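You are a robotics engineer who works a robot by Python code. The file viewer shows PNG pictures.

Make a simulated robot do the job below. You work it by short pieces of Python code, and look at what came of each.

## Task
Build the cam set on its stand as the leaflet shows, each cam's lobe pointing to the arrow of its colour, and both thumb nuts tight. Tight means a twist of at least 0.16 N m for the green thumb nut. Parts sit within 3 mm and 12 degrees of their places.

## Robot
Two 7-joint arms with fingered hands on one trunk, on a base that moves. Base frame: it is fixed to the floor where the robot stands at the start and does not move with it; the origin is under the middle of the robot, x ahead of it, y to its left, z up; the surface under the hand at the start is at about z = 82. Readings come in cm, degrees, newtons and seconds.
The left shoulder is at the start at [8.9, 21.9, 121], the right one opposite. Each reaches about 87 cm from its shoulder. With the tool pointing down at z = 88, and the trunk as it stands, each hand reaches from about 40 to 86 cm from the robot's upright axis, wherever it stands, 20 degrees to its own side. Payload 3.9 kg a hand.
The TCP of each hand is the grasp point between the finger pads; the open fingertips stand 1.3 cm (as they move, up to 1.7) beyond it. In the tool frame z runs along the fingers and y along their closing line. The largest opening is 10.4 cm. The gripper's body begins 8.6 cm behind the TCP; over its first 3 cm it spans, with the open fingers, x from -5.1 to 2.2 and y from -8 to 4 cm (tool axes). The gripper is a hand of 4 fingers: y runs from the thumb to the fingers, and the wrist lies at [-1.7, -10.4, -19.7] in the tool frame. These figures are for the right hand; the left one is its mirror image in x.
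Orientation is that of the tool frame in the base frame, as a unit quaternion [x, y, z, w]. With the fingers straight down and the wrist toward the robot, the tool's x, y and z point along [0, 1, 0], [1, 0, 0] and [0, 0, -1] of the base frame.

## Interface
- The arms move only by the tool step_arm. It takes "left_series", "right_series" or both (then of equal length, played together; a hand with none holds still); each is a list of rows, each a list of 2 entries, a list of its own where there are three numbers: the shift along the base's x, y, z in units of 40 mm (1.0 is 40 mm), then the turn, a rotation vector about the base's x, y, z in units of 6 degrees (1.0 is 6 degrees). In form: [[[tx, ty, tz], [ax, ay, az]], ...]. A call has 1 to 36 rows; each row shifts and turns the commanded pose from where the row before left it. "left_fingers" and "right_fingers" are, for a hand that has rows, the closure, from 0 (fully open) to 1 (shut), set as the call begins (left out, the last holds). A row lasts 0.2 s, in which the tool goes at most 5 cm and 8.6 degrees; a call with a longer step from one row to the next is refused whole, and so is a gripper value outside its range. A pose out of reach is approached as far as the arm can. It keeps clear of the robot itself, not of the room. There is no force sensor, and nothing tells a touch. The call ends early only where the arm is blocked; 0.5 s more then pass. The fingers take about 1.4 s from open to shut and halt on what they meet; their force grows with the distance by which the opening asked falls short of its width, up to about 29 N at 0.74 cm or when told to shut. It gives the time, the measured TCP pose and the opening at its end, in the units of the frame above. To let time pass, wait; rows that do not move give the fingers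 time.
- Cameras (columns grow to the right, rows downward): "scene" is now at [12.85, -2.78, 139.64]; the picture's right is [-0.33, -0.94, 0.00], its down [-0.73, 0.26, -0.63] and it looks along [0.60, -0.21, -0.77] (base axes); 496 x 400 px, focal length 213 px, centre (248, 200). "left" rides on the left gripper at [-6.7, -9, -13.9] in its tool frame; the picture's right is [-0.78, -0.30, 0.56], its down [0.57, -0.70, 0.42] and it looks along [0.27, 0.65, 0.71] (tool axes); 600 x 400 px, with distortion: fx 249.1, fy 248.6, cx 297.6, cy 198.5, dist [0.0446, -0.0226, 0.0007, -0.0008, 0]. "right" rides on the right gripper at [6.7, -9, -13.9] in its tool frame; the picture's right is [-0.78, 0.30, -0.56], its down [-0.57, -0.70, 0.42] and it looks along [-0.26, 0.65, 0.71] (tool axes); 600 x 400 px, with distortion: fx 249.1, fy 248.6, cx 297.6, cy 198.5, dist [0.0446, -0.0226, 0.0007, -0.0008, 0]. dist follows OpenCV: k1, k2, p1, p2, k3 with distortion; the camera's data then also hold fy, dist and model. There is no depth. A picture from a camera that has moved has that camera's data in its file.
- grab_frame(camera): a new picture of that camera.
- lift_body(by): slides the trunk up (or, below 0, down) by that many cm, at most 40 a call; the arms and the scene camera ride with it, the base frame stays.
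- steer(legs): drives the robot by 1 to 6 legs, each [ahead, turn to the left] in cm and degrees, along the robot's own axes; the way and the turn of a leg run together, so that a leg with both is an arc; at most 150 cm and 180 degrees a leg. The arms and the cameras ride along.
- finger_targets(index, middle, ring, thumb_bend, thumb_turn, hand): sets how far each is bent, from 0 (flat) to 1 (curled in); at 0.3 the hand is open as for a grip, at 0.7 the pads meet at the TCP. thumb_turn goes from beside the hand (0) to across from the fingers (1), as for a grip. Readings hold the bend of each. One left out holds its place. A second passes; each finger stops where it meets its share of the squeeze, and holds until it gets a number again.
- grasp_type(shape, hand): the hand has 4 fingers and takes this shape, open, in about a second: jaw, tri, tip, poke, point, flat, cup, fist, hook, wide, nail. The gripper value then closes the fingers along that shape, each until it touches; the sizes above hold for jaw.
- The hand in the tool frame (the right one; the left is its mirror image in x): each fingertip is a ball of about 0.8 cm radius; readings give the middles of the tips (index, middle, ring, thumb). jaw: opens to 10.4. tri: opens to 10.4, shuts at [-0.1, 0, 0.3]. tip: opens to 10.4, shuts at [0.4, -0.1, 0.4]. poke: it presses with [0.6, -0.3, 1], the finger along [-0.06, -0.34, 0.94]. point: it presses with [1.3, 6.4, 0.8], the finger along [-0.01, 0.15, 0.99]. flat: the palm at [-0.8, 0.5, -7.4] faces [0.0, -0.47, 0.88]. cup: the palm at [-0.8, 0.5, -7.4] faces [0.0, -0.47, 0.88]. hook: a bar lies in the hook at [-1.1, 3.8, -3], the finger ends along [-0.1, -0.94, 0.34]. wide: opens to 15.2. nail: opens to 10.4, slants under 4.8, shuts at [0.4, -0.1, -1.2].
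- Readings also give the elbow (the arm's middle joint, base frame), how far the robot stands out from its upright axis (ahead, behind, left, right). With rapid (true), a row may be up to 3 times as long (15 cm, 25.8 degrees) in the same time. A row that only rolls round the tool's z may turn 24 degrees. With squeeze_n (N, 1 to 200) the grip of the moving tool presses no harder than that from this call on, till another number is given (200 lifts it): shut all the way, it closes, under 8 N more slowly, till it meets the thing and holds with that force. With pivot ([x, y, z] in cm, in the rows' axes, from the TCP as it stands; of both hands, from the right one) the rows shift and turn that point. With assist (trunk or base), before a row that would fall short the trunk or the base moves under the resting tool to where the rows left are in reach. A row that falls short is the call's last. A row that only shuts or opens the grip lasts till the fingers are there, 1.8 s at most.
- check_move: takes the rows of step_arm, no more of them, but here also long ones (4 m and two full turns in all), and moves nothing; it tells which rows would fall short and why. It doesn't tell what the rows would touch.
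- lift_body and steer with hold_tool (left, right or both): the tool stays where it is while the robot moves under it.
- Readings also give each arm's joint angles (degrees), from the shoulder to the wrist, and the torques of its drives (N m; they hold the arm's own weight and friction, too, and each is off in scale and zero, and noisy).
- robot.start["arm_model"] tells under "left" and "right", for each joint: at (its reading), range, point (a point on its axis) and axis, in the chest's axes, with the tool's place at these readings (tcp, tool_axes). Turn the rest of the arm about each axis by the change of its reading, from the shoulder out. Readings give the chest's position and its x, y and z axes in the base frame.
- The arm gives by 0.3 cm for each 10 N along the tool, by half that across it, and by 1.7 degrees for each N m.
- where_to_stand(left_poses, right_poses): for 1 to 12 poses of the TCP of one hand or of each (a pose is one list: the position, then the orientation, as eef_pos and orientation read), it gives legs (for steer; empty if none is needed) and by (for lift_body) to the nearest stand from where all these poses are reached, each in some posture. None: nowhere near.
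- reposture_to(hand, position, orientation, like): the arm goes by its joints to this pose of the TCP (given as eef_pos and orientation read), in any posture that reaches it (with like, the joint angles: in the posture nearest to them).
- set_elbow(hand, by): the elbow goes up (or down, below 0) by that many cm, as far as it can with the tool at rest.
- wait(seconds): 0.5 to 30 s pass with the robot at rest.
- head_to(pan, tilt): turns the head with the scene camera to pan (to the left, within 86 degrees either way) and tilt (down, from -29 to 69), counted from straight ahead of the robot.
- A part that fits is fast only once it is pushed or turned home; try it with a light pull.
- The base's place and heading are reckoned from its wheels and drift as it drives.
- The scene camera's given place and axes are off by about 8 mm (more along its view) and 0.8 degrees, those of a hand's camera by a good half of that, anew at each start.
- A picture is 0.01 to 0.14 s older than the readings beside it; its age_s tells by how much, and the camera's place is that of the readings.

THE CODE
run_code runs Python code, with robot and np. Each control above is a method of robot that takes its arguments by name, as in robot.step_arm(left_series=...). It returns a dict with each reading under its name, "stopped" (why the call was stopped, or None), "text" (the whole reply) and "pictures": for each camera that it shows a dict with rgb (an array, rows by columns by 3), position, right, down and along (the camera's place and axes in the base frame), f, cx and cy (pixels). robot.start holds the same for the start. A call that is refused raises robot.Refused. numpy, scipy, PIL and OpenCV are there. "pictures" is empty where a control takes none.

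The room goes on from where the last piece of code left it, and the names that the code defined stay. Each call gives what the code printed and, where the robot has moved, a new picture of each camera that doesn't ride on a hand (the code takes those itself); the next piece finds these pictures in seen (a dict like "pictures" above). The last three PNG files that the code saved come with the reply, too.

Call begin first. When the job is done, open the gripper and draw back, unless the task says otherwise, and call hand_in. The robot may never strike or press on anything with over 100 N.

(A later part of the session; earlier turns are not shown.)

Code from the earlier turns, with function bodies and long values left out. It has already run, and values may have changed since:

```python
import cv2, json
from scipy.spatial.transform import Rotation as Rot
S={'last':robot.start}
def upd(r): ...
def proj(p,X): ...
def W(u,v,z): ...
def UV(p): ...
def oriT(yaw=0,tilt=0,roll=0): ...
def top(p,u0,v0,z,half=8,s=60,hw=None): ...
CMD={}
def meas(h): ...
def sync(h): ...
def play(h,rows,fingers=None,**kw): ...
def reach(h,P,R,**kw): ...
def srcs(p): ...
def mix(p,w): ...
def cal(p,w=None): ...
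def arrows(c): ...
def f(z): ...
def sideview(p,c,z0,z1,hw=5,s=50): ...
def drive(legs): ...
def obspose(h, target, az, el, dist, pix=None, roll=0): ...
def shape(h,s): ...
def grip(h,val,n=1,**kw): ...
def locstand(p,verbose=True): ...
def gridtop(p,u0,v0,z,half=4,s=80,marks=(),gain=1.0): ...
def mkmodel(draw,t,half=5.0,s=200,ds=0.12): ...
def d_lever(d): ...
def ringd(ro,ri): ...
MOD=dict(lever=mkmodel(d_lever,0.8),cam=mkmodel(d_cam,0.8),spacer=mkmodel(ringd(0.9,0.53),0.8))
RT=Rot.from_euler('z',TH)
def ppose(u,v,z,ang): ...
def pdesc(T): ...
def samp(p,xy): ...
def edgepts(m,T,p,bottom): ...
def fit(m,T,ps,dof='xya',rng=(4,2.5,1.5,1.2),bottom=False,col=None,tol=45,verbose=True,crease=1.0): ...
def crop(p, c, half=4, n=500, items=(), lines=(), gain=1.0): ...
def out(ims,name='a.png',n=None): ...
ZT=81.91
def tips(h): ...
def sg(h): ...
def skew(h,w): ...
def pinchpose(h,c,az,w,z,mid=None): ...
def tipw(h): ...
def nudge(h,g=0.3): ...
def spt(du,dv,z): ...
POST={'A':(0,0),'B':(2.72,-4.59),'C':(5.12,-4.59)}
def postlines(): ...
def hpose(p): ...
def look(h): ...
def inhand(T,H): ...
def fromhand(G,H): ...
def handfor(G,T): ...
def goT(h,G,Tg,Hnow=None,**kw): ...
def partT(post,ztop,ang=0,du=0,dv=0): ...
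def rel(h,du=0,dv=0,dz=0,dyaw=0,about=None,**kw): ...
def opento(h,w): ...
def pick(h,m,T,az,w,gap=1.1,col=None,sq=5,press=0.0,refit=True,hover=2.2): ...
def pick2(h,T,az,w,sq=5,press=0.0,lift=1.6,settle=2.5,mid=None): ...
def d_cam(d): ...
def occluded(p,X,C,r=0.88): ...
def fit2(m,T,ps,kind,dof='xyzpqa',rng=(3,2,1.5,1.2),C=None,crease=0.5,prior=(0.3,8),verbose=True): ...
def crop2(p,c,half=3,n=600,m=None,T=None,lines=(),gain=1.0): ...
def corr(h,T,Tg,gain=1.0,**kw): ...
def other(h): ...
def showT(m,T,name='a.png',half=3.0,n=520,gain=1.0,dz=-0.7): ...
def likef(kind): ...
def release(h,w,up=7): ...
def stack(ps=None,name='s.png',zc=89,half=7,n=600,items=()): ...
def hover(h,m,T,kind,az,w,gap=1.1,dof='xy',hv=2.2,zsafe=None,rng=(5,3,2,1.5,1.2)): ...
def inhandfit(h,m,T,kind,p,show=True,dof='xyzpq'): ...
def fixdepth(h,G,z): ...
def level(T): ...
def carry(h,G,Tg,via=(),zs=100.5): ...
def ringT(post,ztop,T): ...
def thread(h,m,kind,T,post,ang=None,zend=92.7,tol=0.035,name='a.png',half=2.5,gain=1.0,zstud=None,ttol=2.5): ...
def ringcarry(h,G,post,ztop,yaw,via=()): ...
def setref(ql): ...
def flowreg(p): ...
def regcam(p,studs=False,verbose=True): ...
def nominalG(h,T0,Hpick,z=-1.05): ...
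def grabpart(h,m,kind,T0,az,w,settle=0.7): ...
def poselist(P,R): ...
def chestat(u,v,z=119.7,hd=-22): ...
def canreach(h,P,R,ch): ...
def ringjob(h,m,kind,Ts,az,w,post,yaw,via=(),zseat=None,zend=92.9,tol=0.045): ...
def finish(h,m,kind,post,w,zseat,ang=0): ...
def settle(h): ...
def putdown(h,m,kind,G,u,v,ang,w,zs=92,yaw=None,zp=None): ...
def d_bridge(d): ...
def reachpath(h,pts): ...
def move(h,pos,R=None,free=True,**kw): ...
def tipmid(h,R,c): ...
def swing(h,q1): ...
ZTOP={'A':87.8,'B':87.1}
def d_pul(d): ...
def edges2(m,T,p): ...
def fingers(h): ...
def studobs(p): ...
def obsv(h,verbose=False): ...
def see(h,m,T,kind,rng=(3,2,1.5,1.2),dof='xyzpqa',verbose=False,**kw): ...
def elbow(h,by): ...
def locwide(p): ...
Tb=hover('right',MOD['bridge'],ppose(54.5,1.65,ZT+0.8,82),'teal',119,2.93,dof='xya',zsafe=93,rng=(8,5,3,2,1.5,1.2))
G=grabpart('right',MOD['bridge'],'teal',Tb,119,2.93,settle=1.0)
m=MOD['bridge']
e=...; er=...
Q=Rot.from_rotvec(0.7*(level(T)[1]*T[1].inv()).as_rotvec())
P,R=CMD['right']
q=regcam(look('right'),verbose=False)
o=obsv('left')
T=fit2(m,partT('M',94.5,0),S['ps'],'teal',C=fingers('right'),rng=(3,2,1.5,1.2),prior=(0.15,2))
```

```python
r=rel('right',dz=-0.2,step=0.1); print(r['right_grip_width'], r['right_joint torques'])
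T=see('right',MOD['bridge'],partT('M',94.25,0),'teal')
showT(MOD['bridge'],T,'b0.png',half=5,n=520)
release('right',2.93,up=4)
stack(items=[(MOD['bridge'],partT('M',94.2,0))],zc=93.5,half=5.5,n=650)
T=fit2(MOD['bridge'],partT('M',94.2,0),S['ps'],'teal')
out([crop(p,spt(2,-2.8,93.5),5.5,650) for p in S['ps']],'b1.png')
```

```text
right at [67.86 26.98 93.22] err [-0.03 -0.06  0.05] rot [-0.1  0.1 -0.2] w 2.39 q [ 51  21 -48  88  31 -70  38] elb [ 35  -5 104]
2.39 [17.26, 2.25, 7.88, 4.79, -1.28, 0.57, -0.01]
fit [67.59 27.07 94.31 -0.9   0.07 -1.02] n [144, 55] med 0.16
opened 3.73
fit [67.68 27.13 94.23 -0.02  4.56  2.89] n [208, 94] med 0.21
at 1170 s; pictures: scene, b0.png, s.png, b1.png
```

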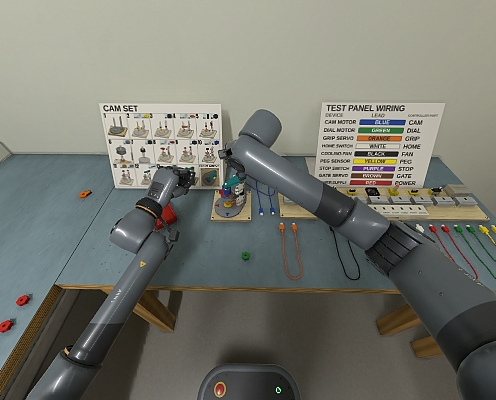

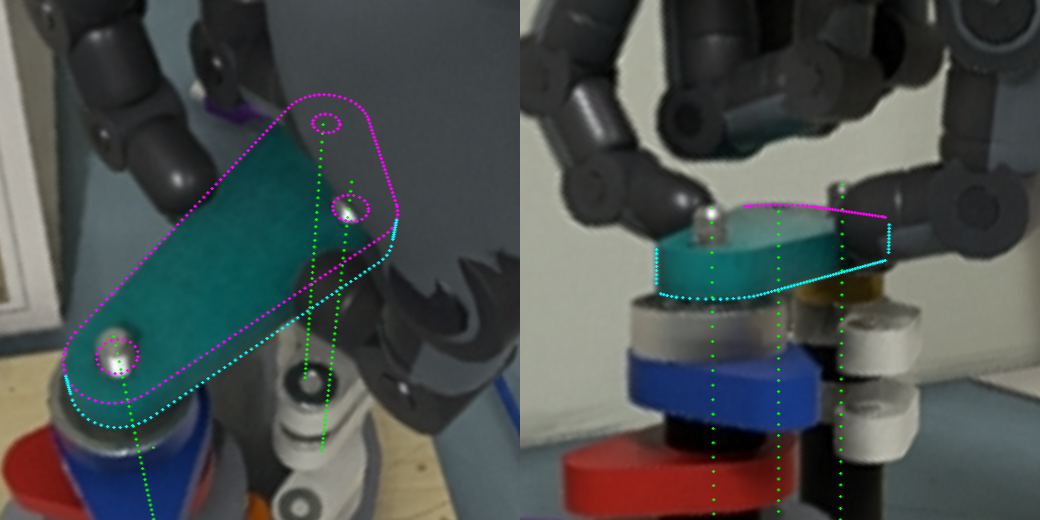

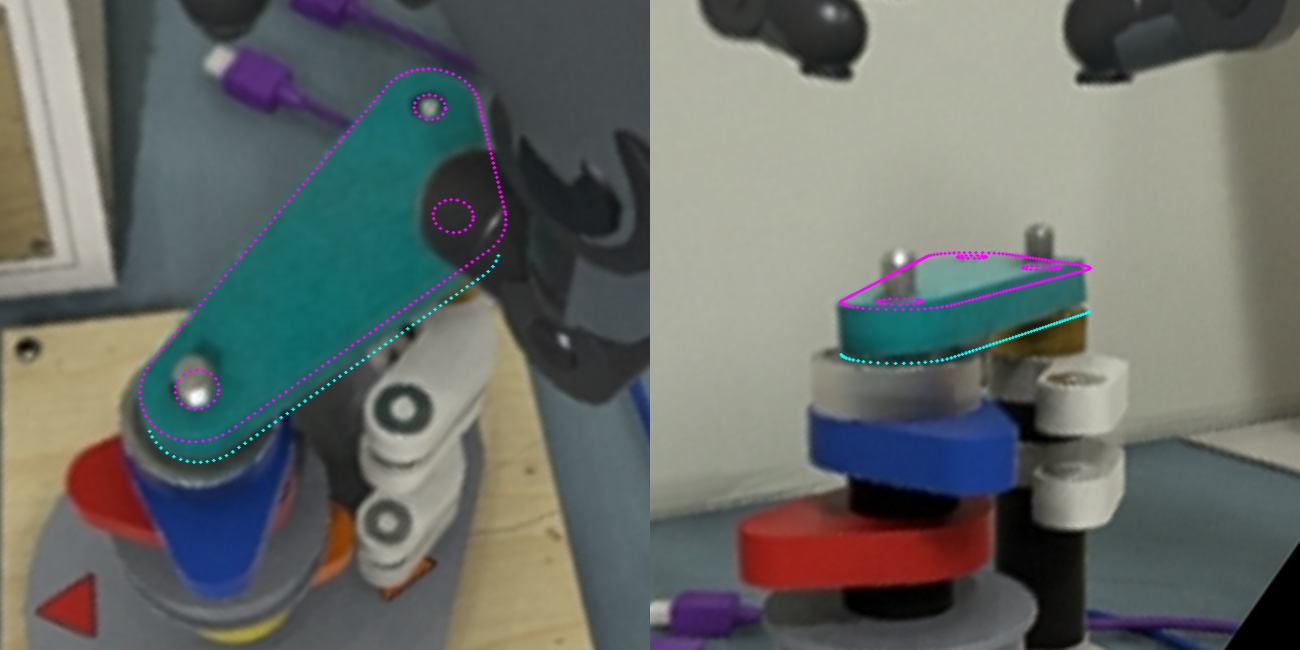

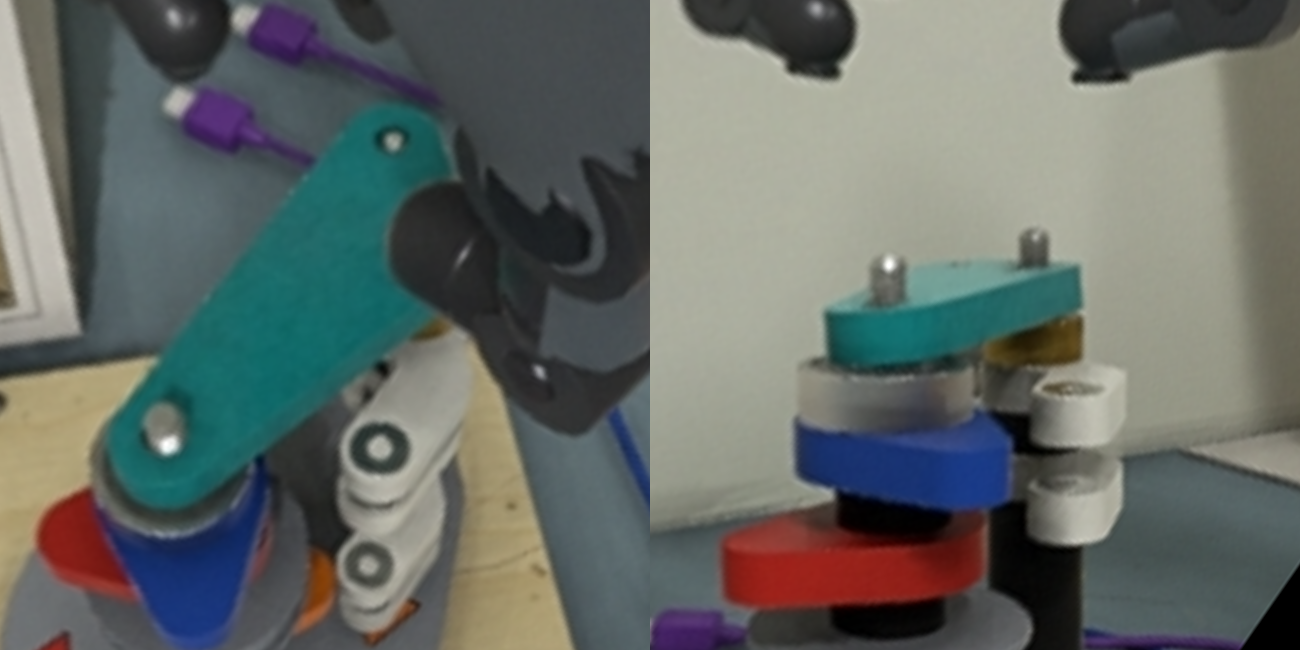

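```python
h='right'
rel(h,dz=3,step=1.5,free=True,quiet=True)
P=W(57,21,100); R=oriT(20,0)
print(reach(h,P,R)); move(h,P,R,step=2.5)
P=W(47.5,22.6,90); R=oriT(10,0)
print(reach(h,P,R)); move(h,P,R,step=2.5)
p1=look(h); 
P=W(47.3,22.8,85.0)
print(reach(h,P,R)); move(h,P,R,step=2)
p2=look(h)
c=W(46.9,23.1,ZT+0.7)
out([crop(p1,c,2.5,500,gain=1.3),crop(p2,c,2.5,500,gain=1.3),gridtop(p2,46.9,23.1,ZT+1.2,2.5,100,gain=1.3)])
```

```text
True
right at [ 57.05  20.99 100.  ] err [ 0.05 -0.01  0.  ] rot [ 0.4 -0.   0. ] w 3.71 q [ 43  33 -43 120  31 -91  48] elb [ 32 -11 104]
True
right at [47.34 22.44 90.02] err [-0.16 -0.16  0.02] rot [ 0.2 -0.2  0.2] w 3.71 q [ 28  31 -60 128   7 -93  65] elb [ 26 -12  98]
True
right at [47.25 22.74 84.9 ] err [-0.05 -0.06 -0.1 ] rot [ 0.  -0.   0.2] w 3.71 q [ 26  32 -64 123   3 -86  67] elb [ 24 -12  97]
at 1175 s; pictures: scene, a.png
```

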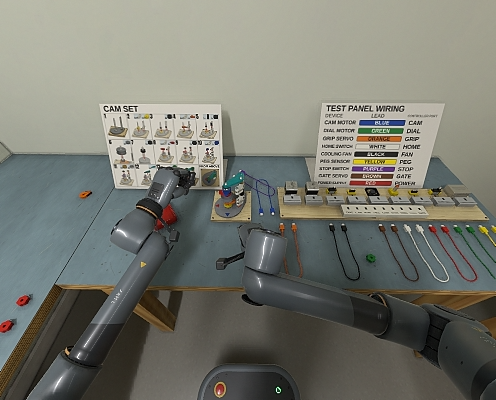

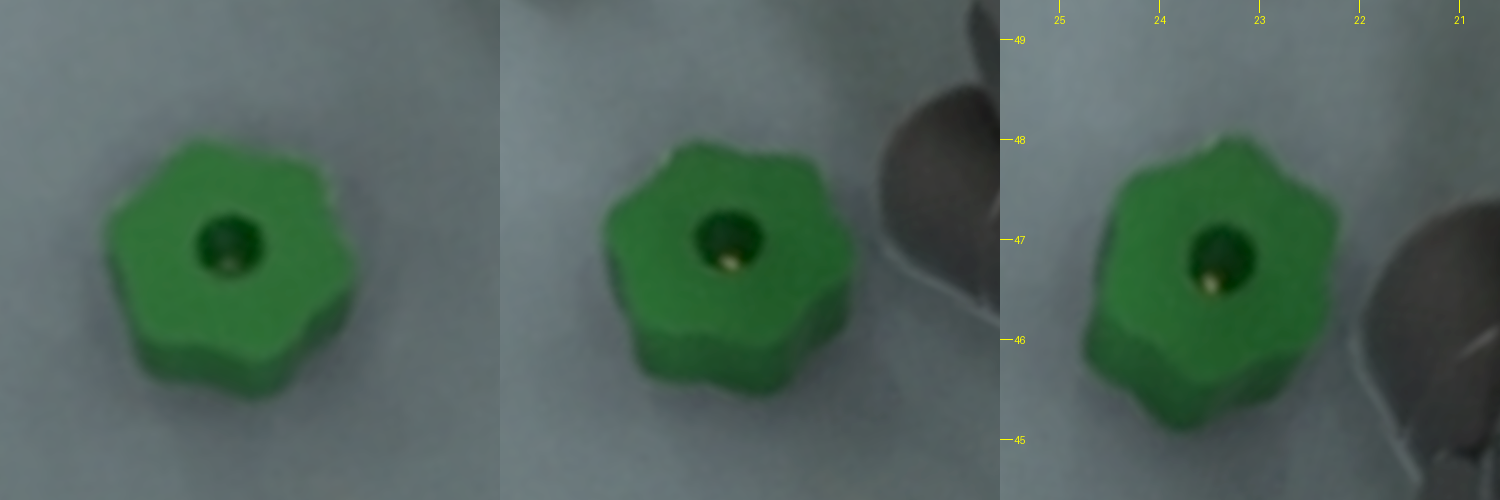

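```python
def nutd(ro=1.25,rv=1.06,rl=0.28,rh=0.33):
    def f(d):
        a=np.linspace(0,2*np.pi,360,endpoint=False)
        x=np.abs(((a+np.pi/6)%(np.pi/3))-np.pi/6)/(np.pi/6)
        r=rv+(ro-rv)*(0.5+0.5*np.cos(np.pi*x))**1.3
        d.poly(list(zip(r*np.cos(a),r*np.sin(a)))); d.circ(0,0,rh,0)
    return f
p2['own']=1; p1['own']=1
for t in (1.0,1.2,1.4):
    m=mkmodel(nutd(),t,half=2.0,ds=0.08)
    T=fit2(m,ppose(46.8,23.4,ZT+t,0),[p1,p2],'green','xyza',(5,3,2,1.5,1.2),prior=(1,20))
m=mkmodel(nutd(),1.2,half=2.0,ds=0.08)
T=fit2(m,ppose(46.8,23.4,ZT+1.2,0),[p1,p2],'green','xyza',(5,3,2,1.5,1.2),prior=(1,20))
out([crop2(p,T[0]-[0,0,.4],2,600,m,T,gain=1.3) for p in (p1,p2)])
# triangulate the hole centre
def holec(p,z):
    a=top(p,46.8,23.4,z,1.0,100).astype(float); g=a[...,1]; k=g<0.62*np.median(g)
    n,l,st,ce=cv2.connectedComponentsWithStats(k.astype(np.uint8)); i=1+st[1:,4].argmax()
    cs=cv2.findContours((l==i).astype(np.uint8),cv2.RETR_EXTERNAL,cv2.CHAIN_APPROX_NONE)[0][0]; (x,y),r=cv2.minEnclosingCircle(cs)
    return 46.8+1-(y+.5)/100,23.4+1-(x+.5)/100,r/100
for z in (0.9,1.2,1.5): print(z,np.round(holec(p1,ZT+z),2),np.round(holec(p2,ZT+z),2))
```

```text
fit [46.76 23.41 83.18 -8.3   0.    0.  ] n [167, 189] med 0.13
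fit [46.86 23.36 83.03 -8.    0.    0.  ] n [166, 192] med 0.19
fit [46.79 23.39 83.12 -8.5   0.    0.  ] n [148, 168] med 0.14
fit [46.86 23.36 83.03 -8.    0.    0.  ] n [166, 192] med 0.19
0.9 [46.94 23.3   0.33] [46.97 23.29  0.33]
1.2 [46.8  23.36  0.32] [46.8  23.38  0.33]
1.5 [46.67 23.43  0.32] [46.61 23.47  0.33]
at 1175 s; pictures: a.png
```

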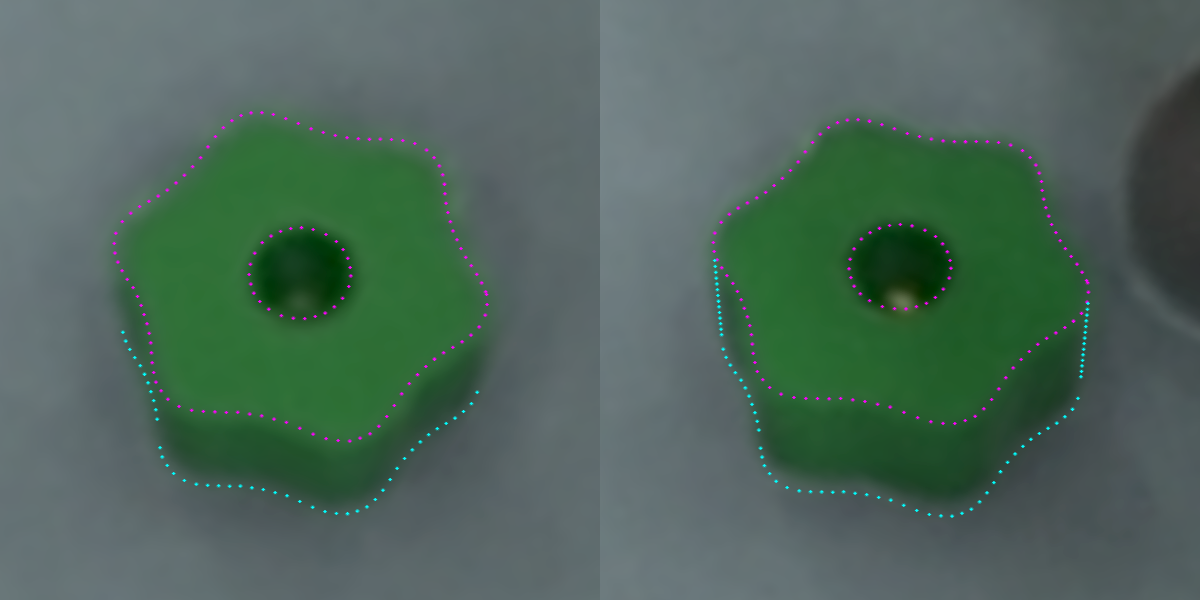

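```python
best=[]
for ro in (1.22,1.26,1.3):
  for rv in (1.06,1.1,1.13):
    m=mkmodel(nutd(ro,rv,rh=0.335),1.0,half=2.0,ds=0.08)
    T=fit2(m,ppose(46.8,23.38,ZT+1.2,-8),[p1,p2],'green','xya',(2,1.5,1.2),prior=(1,20),verbose=False)
    e=np.concatenate([((proj(p,T[0]+T[1].apply(P3))-e)*n).sum(1) for p,P3,e,n,w in S['obs']])
    best.append((np.mean(np.minimum(np.abs(e),0.6)),ro,rv,pdesc(T)))
for b in sorted(best,key=lambda b:b[0])[:4]: print(b)
_,ro,rv,_=min(best,key=lambda b:b[0])
MOD['nut']=mN=mkmodel(nutd(ro,rv,rh=0.335),1.0,half=2.0,ds=0.08)
T=fit2(mN,ppose(46.8,23.38,ZT+1.2,-8),[p1,p2],'green','xya',(2,1.5,1.2),prior=(1,20))
az=pdesc(T)[3]+30
T=hover(h,mN,T,'green',az,2.2,gap=1.3,dof='xya',zsafe=85)
TN=T
```

```text
(np.float64(0.2004665914874324), 1.22, 1.1, array([46.79, 23.39, 83.11, -7.99,  0.  ,  0.  ]))
(np.float64(0.21756942574937893), 1.26, 1.1, array([46.8 , 23.38, 83.11, -8.11,  0.  ,  0.  ]))
(np.float64(0.22247054141512523), 1.26, 1.06, array([46.8 , 23.39, 83.11, -8.34,  0.  ,  0.  ]))
(np.float64(0.24274830233564365), 1.22, 1.06, array([46.79, 23.39, 83.11, -8.41,  0.  ,  0.  ]))
fit [46.79 23.39 83.11 -7.99  0.    0.  ] n [167, 187] med 0.13
right at [46.82 22.94 83.77] err [-0.1   0.01  0.02] rot [ 0.1 -0.1 -0.1] w 3.58 q [ 25  31 -66 121   0 -86  70] elb [ 24 -12  97]
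fit [46.81 23.37 83.11 -8.3   0.    0.  ] n [170] med 0.13
at 1178 s; pictures: scene, a.png
```

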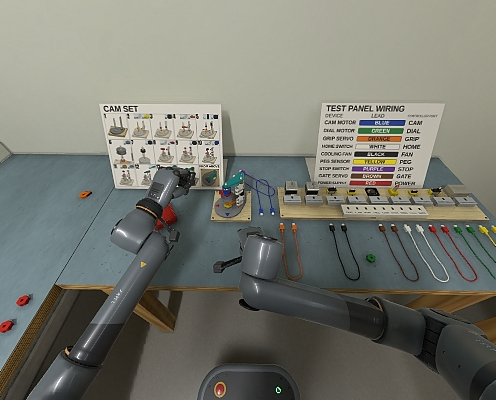

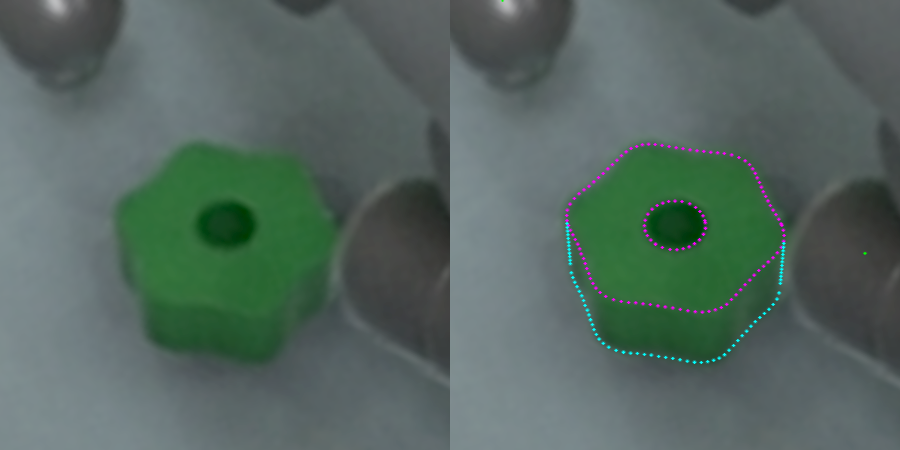

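```python
def nutd(ro=1.24,rv=1.08,rh=0.335,k=0.9):
    def f(d):
        a=np.linspace(0,2*np.pi,360,endpoint=False)
        r=rv+(ro-rv)*(0.5+0.5*np.cos(6*a))**k
        d.poly(list(zip(r*np.cos(a),r*np.sin(a)))); d.circ(0,0,rh,0)
    return f
MOD['nut']=mN=mkmodel(nutd(),1.0,half=2.0,ds=0.08)
az=pdesc(TN)[3]+30
T,p=pick2(h,TN,az,2.2,settle=1.0)
p['own']=1
T=fit2(mN,T,[p],'green','xyzpqa',(5,3,2,1.5,1.2),C=fingers(h),prior=(0.3,8))
out([crop2(p,T[0],2.5,500,gain=1.4),crop2(p,T[0],2.5,500,mN,T,gain=1.4)])
G=inhand(T,hpose(p)); print(G[0], pdesc(T))
```

```text
right at [46.91 22.92 81.55] err [-0.02  0.01  0.  ] rot [ 0.1 -0.1  0.2] w 3.57 q [ 24  31 -67 119  -1 -83  71] elb [ 24 -12  97]
closed 2.29 (array([ 0.93,  1.58, -1.1 ]), array([ 0.06, -2.11, -1.34]))
lifted 1.96
settled 1.92 (array([ 0.93,  1.58, -1.1 ]), array([ 0.05, -1.94, -1.31]))
fit [46.86 23.3  84.7  -6.32  0.62  0.95] n [141] med 0.09
[ 0.36 -0.06 -1.53] [46.86 23.3  84.7  -6.32  0.62  0.95]
at 1183 s; pictures: scene, a.png
```

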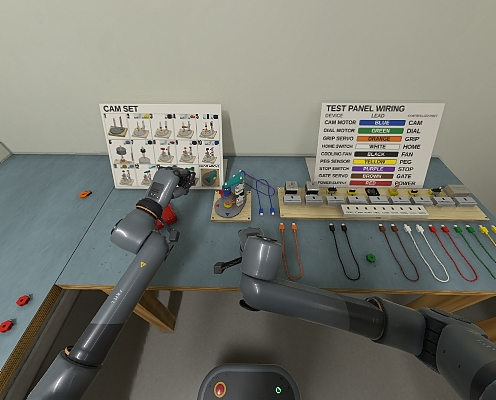

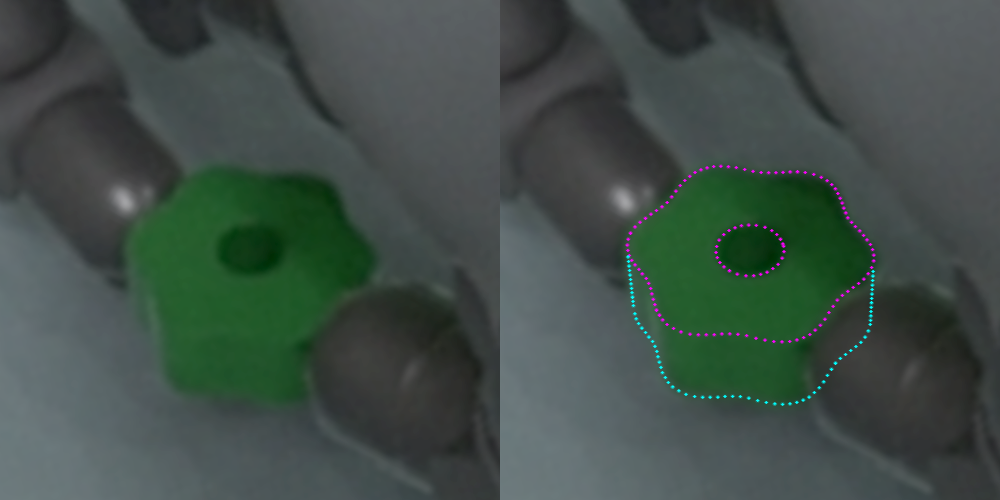

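```python
P,R=CMD[h]
move(h,W(49,22,89),R,step=2,quiet=True)
move(h,W(57,21,99.5),oriT(25,0),step=2.5,quiet=True)
Tg=(spt(*POST['B'],97.1),level((0,oriT(70,0)*G[1]))[1])
T=carry(h,G,Tg,zs=101)
T=see(h,mN,T,'green',rng=(5,3,2,1.5,1.2),verbose=True)
showT(mN,T,half=2.5,n=600,gain=1.3)
out([crop(p,T[0]-[0,0,1],2.5,600,gain=1.3) for p in S['ps']],'b.png')
print(S['last']['right_grip_width'],S['last']["right joints allow a turn about the tool's z of"])
```

```text
right at [68.51 25.19 95.5 ] err [ 0.08 -0.03 -0.07] rot [ 0.  -0.1  0. ] w 1.92 q [ 59  24 -41  75  71 -70 -22] elb [ 38  -5 109]
reg right 1 [] [ 0.01  0.01  0.01 -0.    0.01 -0.  ] res 0.1
reg left 1 [('B', -0.11, 2.5)] [ 0.02 -0.06 -0.04  0.1   0.06  0.04] res 0.8
fit [68.   25.13 97.24 53.69  0.37  0.72] n [155, 78] med 0.13
1.92 [140.0, -40.0]
at 1190 s; pictures: scene, a.png, b.png
```

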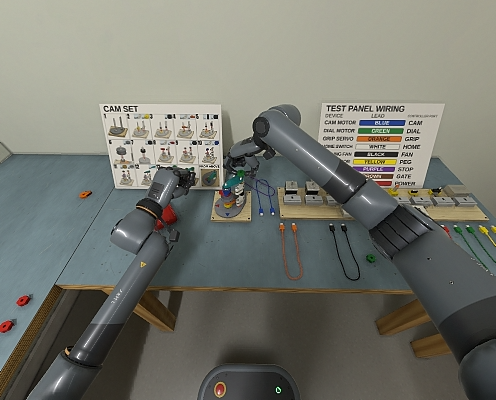

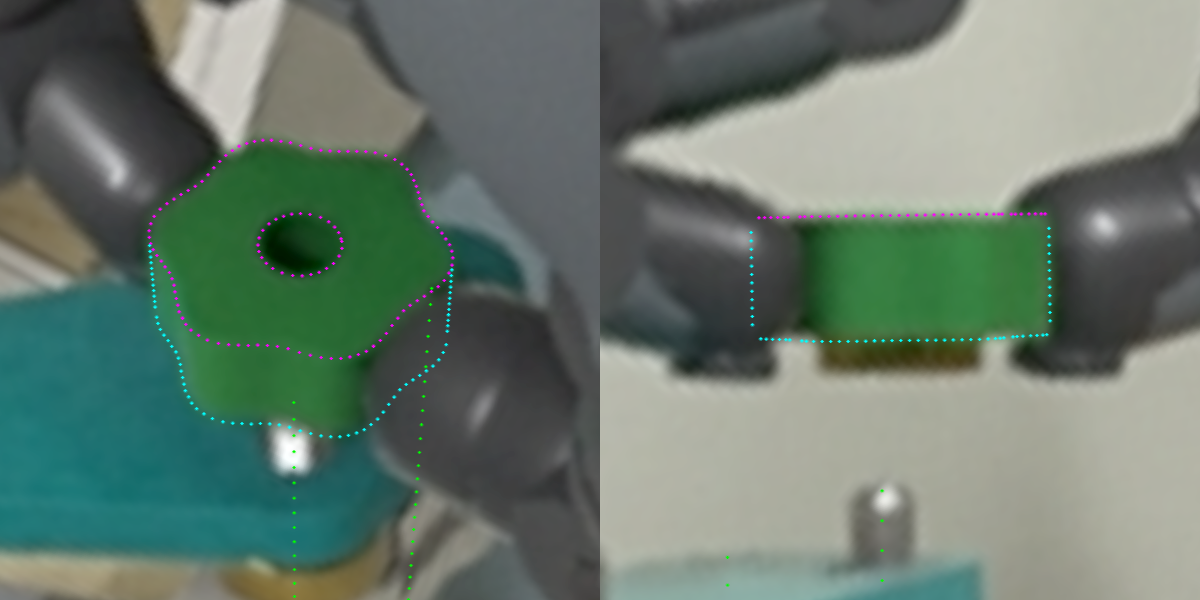

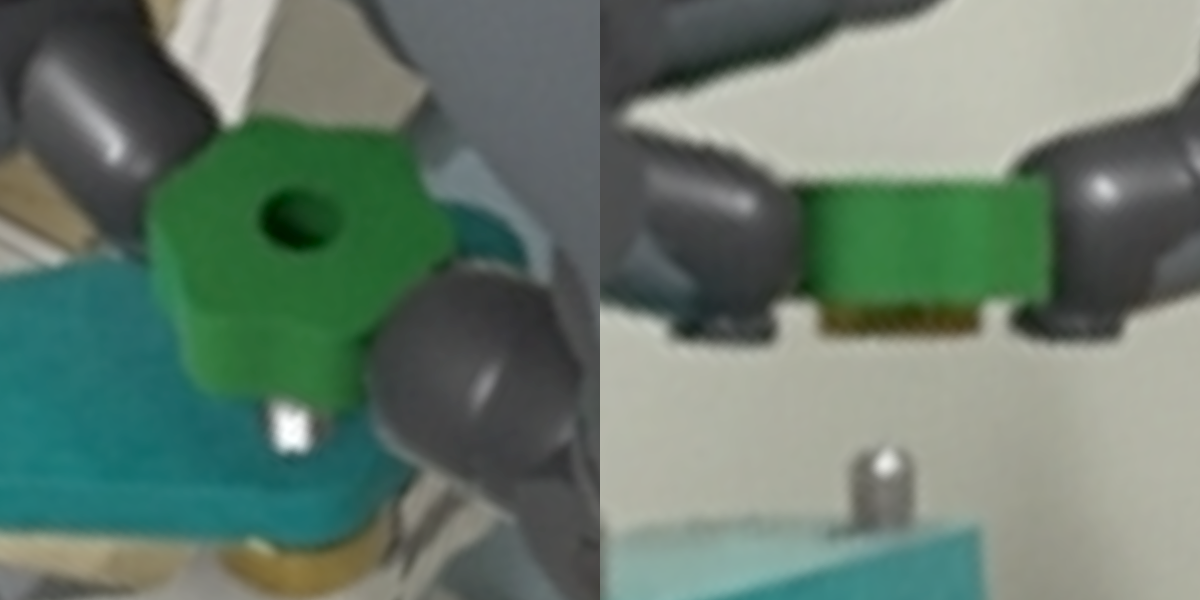

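```python
MOD['nut']=mN=mkmodel(nutd(),0.96,half=2.0,ds=0.08)
for i in range(3):
    Tg=ringT('B',96.4,T); corr(h,T,Tg); T=see(h,mN,Tg,'green',verbose=True)
    e=UV(T[0]-Tg[0]); print(e)
    if np.hypot(*e[:2])<0.03 and abs(e[2])<0.08: break
showT(mN,T,half=2.0,n=600,gain=1.3,dz=-1)
```

```text
reg right 1 [] [-0.01  0.02 -0.01 -0.01 -0.01 -0.  ] res 0.2
reg left 1 [] [ 0.04 -0.04 -0.    0.02  0.01 -0.02] res 0.4
fit [68.1  25.28 96.47 53.72  0.25 -0.41] n [143, 79] med 0.1
[0.02 0.03 0.07]
reg right 1 [] [ 0.03 -0.    0.02  0.    0.02 -0.  ] res 0.3
reg left 1 [] [ 0.03 -0.04 -0.    0.02  0.01 -0.02] res 0.4
fit [68.12 25.3  96.46 54.03 -0.12 -0.42] n [144, 82] med 0.1
[0.03 0.05 0.06]
reg right 1 [] [-0.01 -0.03 -0.    0.02 -0.01  0.01] res 0.3
reg left 1 [] [ 0.03 -0.04  0.    0.02  0.01 -0.02] res 0.4
fit [68.04 25.28 96.31 54.49  0.27 -0.25] n [142, 82] med 0.1
[-0.04  0.03 -0.09]
at 1192 s; pictures: scene, a.png
```

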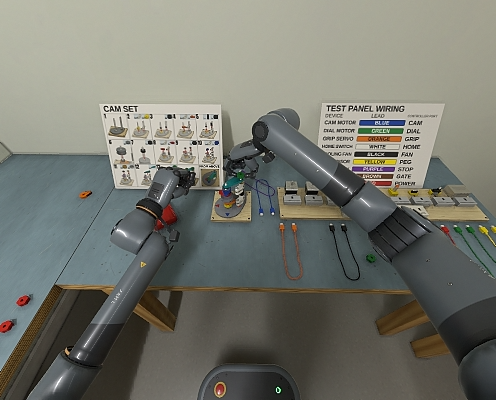

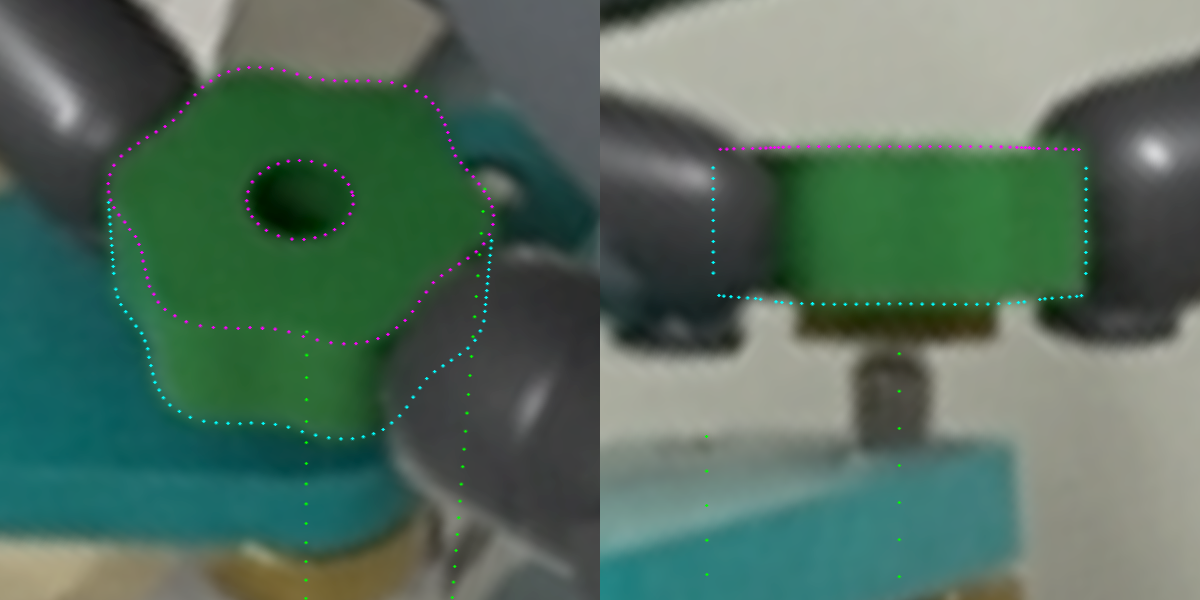

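```python
def tq(h): return np.array(S['last'][h+'_joint torques'])
print(tq(h))
for i in range(4):
    rel(h,dz=-0.12,step=0.12,quiet=True)
    T=see(h,mN,(T[0]-[0,0,0.1],T[1]),'green'); print('   hand z',meas(h)[0][2],'G',inhand(T,meas(h))[0],tq(h),tips(h))
showT(mN,T,half=2.0,n=600,gain=1.3,dz=-1)
```

```text
[19.72  3.47  7.54  5.31 -0.71  0.62  0.05]
fit [68.06 25.19 96.22 54.2   0.1  -0.26] n [144, 82] med 0.12
   hand z 94.5520138724967 G [ 0.48 -0.18 -1.67] [19.19  4.07  7.95  4.81 -0.53  0.76 -0.06] (array([ 0.93,  1.58, -1.1 ]), array([ 0.05, -1.94, -1.31]))
fit [68.1  25.18 96.07 55.59  0.08 -1.1 ] n [135, 73] med 0.11
   hand z 94.41246437708823 G [ 0.36 -0.23 -1.66] [18.97  3.17  7.55  4.81 -0.7   0.65 -0.04] (array([ 0.93,  1.58, -1.1 ]), array([ 0.05, -1.94, -1.31]))
fit [68.07 25.17 96.09 54.35 -1.12  0.69] n [142, 77] med 0.12
   hand z 94.41246437708823 G [ 0.39 -0.24 -1.68] [19.24  3.67  8.04  4.48 -0.6   0.59  0.  ] (array([ 0.93,  1.58, -1.1 ]), array([ 0.05, -1.94, -1.31]))
fit [68.15 25.25 95.86 54.92  1.19 -0.31] n [143, 78] med 0.11
   hand z 94.16351497311769 G [ 0.31 -0.17 -1.7 ] [18.86  3.31  7.59  4.85 -0.52  0.58  0.02] (array([ 0.93,  1.58, -1.1 ]), array([ 0.05, -1.9 , -1.33]))
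at 1195 s; pictures: scene, a.png
```

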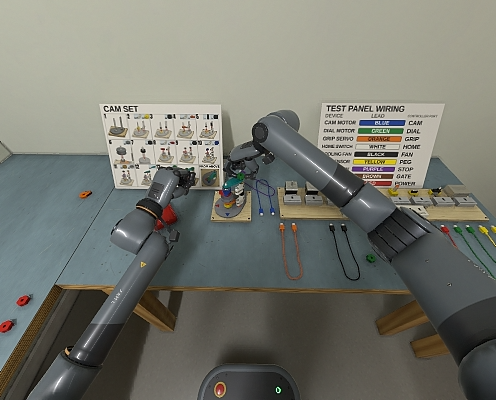

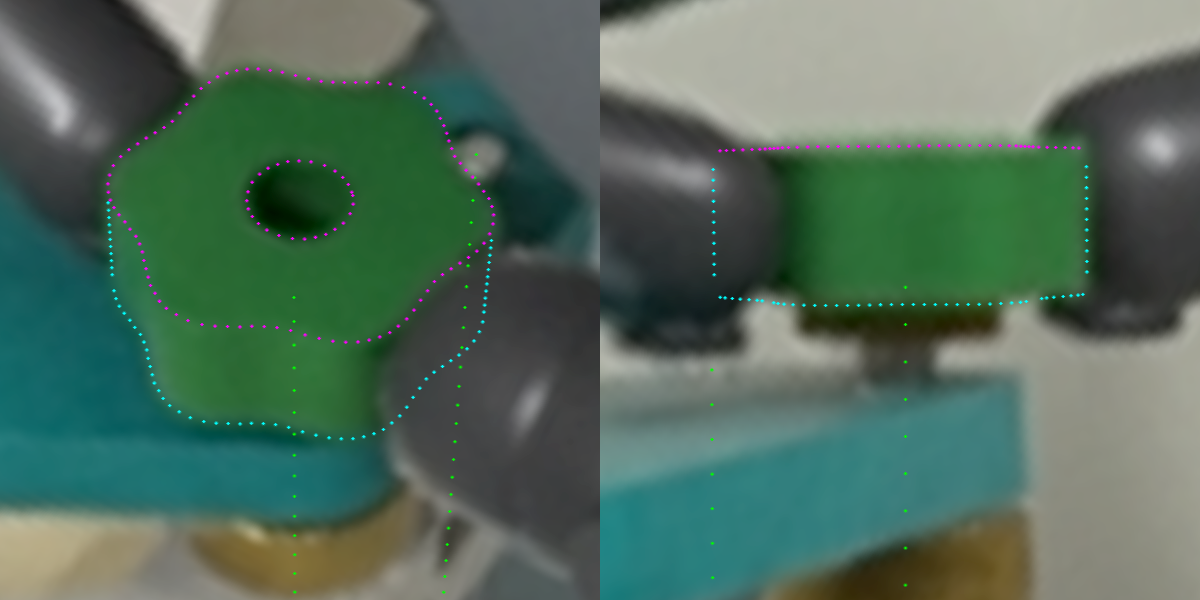

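```python
ims=[]
for i in range(2):
    rel(h,dz=-0.1,step=0.1,quiet=True)
    T=see(h,mN,(T[0]-[0,0,0.05],T[1]),'green'); print('   hand z',meas(h)[0][2],CMD[h][0][2],'G',inhand(T,meas(h))[0],tq(h),tips(h))
    ims.append(crop(S['ps'][1],spt(*POST['B'],94.9),2.0,600,gain=1.3))
out(ims)
```

```text
fit [68.13 25.25 95.87 54.43  0.69  0.35] n [142, 71] med 0.14
   hand z 94.1424353032818 93.99807105794446 G [ 0.28 -0.2  -1.73] [17.82  4.25  7.16  4.43 -0.66  0.03  0.04] (array([ 0.9 ,  1.47, -1.18]), array([ 0.05, -1.9 , -1.33]))
fit [68.14 25.24 95.87 54.64  0.89  0.09] n [142, 75] med 0.11
   hand z 94.14464894357073 93.89807105794446 G [ 0.38 -0.23 -1.73] [17.64  3.46  6.34  3.76 -0.61  0.   -0.17] (array([ 0.9 ,  1.47, -1.18]), array([ 0.05, -1.9 , -1.33]))
at 1196 s; pictures: scene, a.png
```

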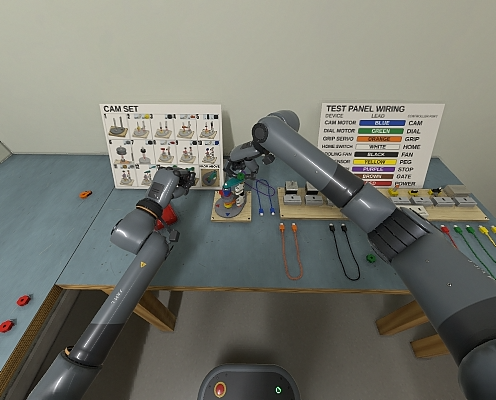

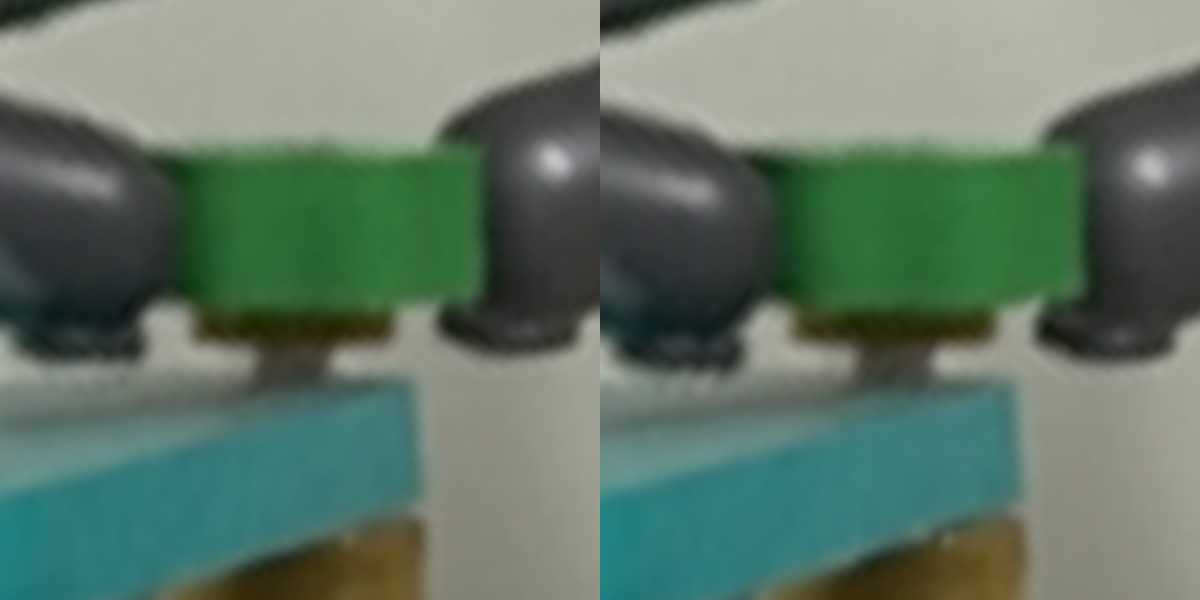

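```python
def yawof(h):
    R=RT.inv()*CMD[h][1]; y=R.apply([0,1,0]); return np.degrees(np.arctan2(y[1],y[0]))
rel(h,dz=0.08,step=0.1,quiet=True)
P,R=meas(h); AX=P+R.apply([0.42,-0.2,0]); print(UV(AX),yawof(h))
def turn(h,ang,AX,dz=0,rs=5.0,**kw):
    P,R=CMD[h]; n=int(np.ceil(abs(ang)/rs)); rows=[]; Pp=P
    for k in range(1,n+1):
        Q=Rot.from_euler('z',ang*k/n,degrees=True); Pk=AX+Q.apply(P-AX)+[0,0,dz*k/n]
        rows.append([list((Pk-Pp)/4),[0,0,ang/n/6]]); Pp=Pk
    r=play(h,rows,**kw)
    if r['stopped']: raise Exception('stopped')
    p,Rn=meas(h)
    if np.linalg.norm(p-CMD[h][0])>0.8 or np.degrees((Rn*CMD[h][1].inv()).magnitude())>3:
        sync(h); raise Exception('fell short')
    return r
ims=[]
for i in range(3):
    turn(h,-25,AX)
    T=see(h,mN,(T[0],Rot.from_euler('z',-25,degrees=True)*T[1]),'green'); print('   yaw',yawof(h),'hand z',meas(h)[0][2],CMD[h][0][2],'G',inhand(T,meas(h))[0],tq(h),tips(h))
    ims.append(crop(S['ps'][1],spt(*POST['B'],94.9),2.0,450,gain=1.3))
ims.append(crop2(S['ps'][0],T[0],2.0,450,mN,T,gain=1.3))
out(ims)
```

```text
[68.1  25.32 94.15] 70.0079924275297
fit [68.12 25.24 95.89 32.14 -0.26  0.05] n [146, 69] med 0.11
   yaw 45.00799242752969 hand z 94.15413844599409 93.97807105794446 G [ 0.23 -0.17 -1.74] [16.28  2.56  6.75  5.06 -0.56  0.31  0.07] (array([ 0.9 ,  1.47, -1.18]), array([ 0.1 , -1.93, -1.3 ]))
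fit [68.11 25.27 95.89  7.59 -0.1   0.23] n [160, 79] med 0.12
   yaw 20.007992427529672 hand z 94.16541261421631 93.97807105794446 G [ 0.4  -0.1  -1.73] [17.38  0.62  6.89  4.89 -0.74  0.17 -0.14] (array([ 0.9 ,  1.47, -1.18]), array([ 0.1 , -1.93, -1.3 ]))
fit [ 68.14  25.26  95.88 -17.71  -0.5   -0.15] n [137, 55] med 0.13
   yaw -4.992007572470327 hand z 94.22397752369231 93.97807105794446 G [ 0.35 -0.09 -1.66] [16.22  0.17  5.96  5.66 -0.91  0.04 -0.08] (array([ 0.9 ,  1.47, -1.18]), array([ 0.1 , -1.93, -1.3 ]))
at 1201 s; pictures: scene, a.png
```

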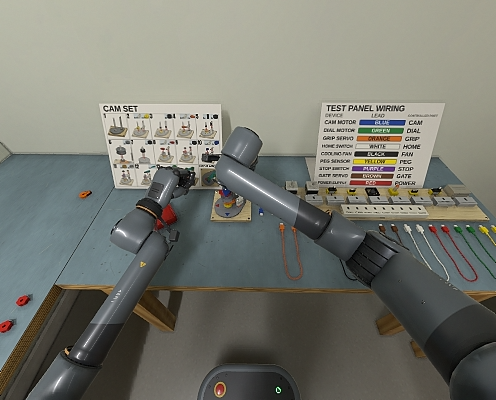

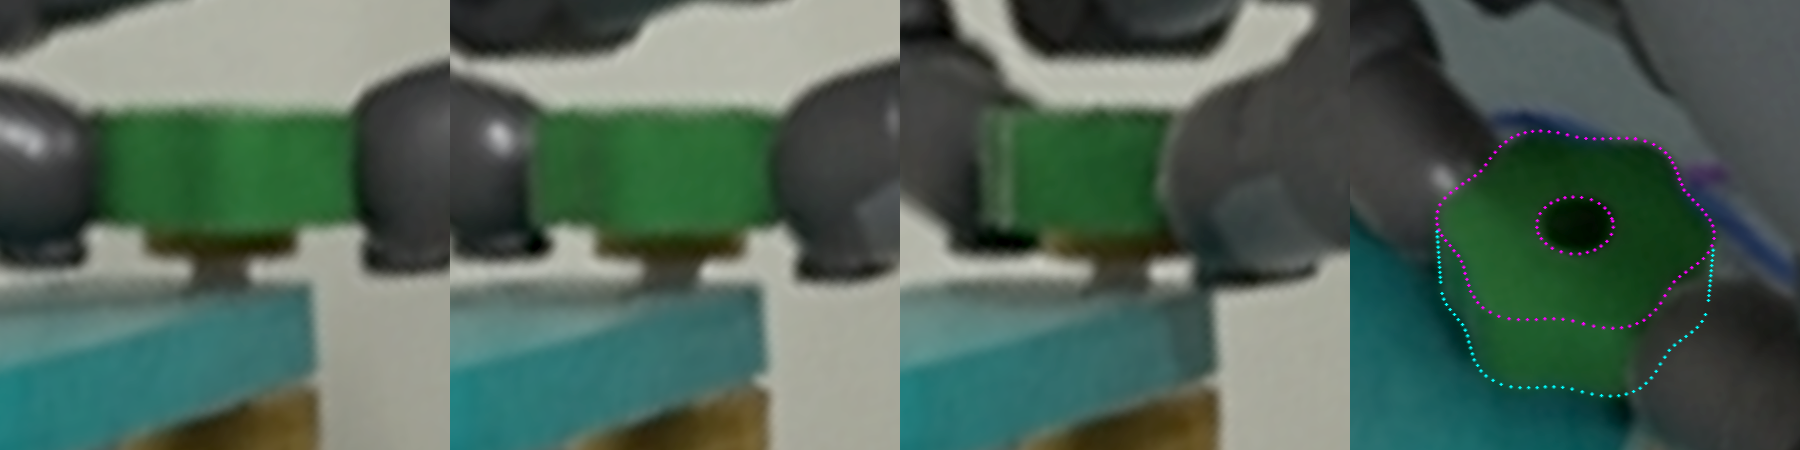

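```python
NS={'post':'B','T':T,'tot':-72.0}
def nutsee(h,guess,dof='xyza'):
    T0=NS['T']; T0=(T0[0],Rot.from_euler('z',guess,degrees=True)*level(T0)[1])
    T=see(h,mN,T0,'green',dof=dof,rng=(4,3,2,1.5,1.2),**{}) if False else None
    q=regcam(look(h),verbose=False); q['own']=1; o=obsv(other(h)); S['ps']=(q,o)
    T=fit2(mN,T0,[q,o],'green',dof,(4,3,2,1.5,1.2),C=fingers(h),prior=(0.3,25),verbose=False)
    d=(pdesc(T)[3]-pdesc(NS['T'])[3]+180)%360-180; NS['T']=T; NS['tot']+=d
    return d
MID=np.array([0.45,-0.17,0])
def handat(h,yaw,z):
    R=oriT(yaw,0); P=AX-R.apply(MID); P[2]=z; return P,R
def regrip(h,ymin,ymax,dzh=-1.45,w=3.3,sq=5):
    r=grip(h,1-w/10.3)
    if r[h+'_grip_width']<w-0.4: r=grip(h,1-w/10.3)
    a=pdesc(NS['T'])[3]+30-SK; y=ymin+(a-ymin)%60
    while y+60<=ymax: y+=60
    P,R=handat(h,yawof(h),NS['T'][0][2]+dzh); move(h,P,R,step=0.3,free=False,quiet=True)
    turn(h,y-yawof(h),AX,rs=8)
    r=grip(h,1.0,squeeze_n=sq); r=upd(robot.wait(seconds=0.8))
    return y
SK=13.0
AX=spt(*POST['B'],94)+W(0.02,0.05,0)
for k in range(2):
    y=regrip(h,25,85); d=nutsee(h,0); print('grip yaw',round(y,1),'w',S['last'][h+'_grip_width'],'moved',round(d,1),pdesc(NS['T'])[:4],tips(h),UV(meas(h)[0]-CMD[h][0]))
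    ims=[crop(S['ps'][1],spt(*POST['B'],94.9),2.0,450,gain=1.3),crop2(S['ps'][0],NS['T'][0],2.0,450,mN,NS['T'],gain=1.3)]
    for j in range(3):
        turn(h,-20,AX,dz=-0.08 if j==0 else 0); d=nutsee(h,-17); print('   d',round(d,1),'w',S['last'][h+'_grip_width'],pdesc(NS['T'])[:4],tq(h))
ims+=[crop(S['ps'][1],spt(*POST['B'],94.9),2.0,450,gain=1.3),crop2(S['ps'][0],NS['T'][0],2.0,450,mN,NS['T'],gain=1.3)]
out(ims); print(NS['tot'],yawof(h))
```

```text
grip yaw 59.3 w 2.1 moved -0.9 [ 68.13  25.24  95.86 -18.63] (array([ 0.89,  1.62, -1.21]), array([ 0.08, -2.14, -1.31])) [-0.06  0.14 -0.04]
   d -16.8 w 1.96 [ 68.13  25.24  95.85 -35.45] [16.67  3.53  7.32  4.15 -0.99  0.41 -0.07]
   d -19.6 w 1.9 [ 68.12  25.26  95.85 -55.09] [16.41  1.79  7.06  3.75 -1.24  0.34  0.05]
   d -20.5 w 1.89 [ 68.07  25.27  95.86 -75.55] [16.28  2.89  7.1   4.84 -1.61  0.12 -0.06]
grip yaw 61.5 w 1.96 moved 1.9 [ 68.15  25.23  95.87 -73.65] (array([ 0.96,  1.67, -1.23]), array([-0.04, -2.01, -1.37])) [-0.07  0.03  0.05]
   d -13.6 w 1.92 [ 68.09  25.25  95.87 -87.27] [18.7   3.09  8.39  5.22 -1.24  0.71  0.04]
   d -20.5 w 1.93 [  68.1    25.24   95.85 -107.77] [17.59  2.76  7.87  5.14 -1.5   0.15 -0.03]
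   d -21.6 w 1.98 [  68.12   25.26   95.85 -129.38] [17.53  1.12  6.89  5.2  -1.32  0.11 -0.2 ]
-183.66775448486732 1.45270129154718
at 1222 s; pictures: scene, a.png
```

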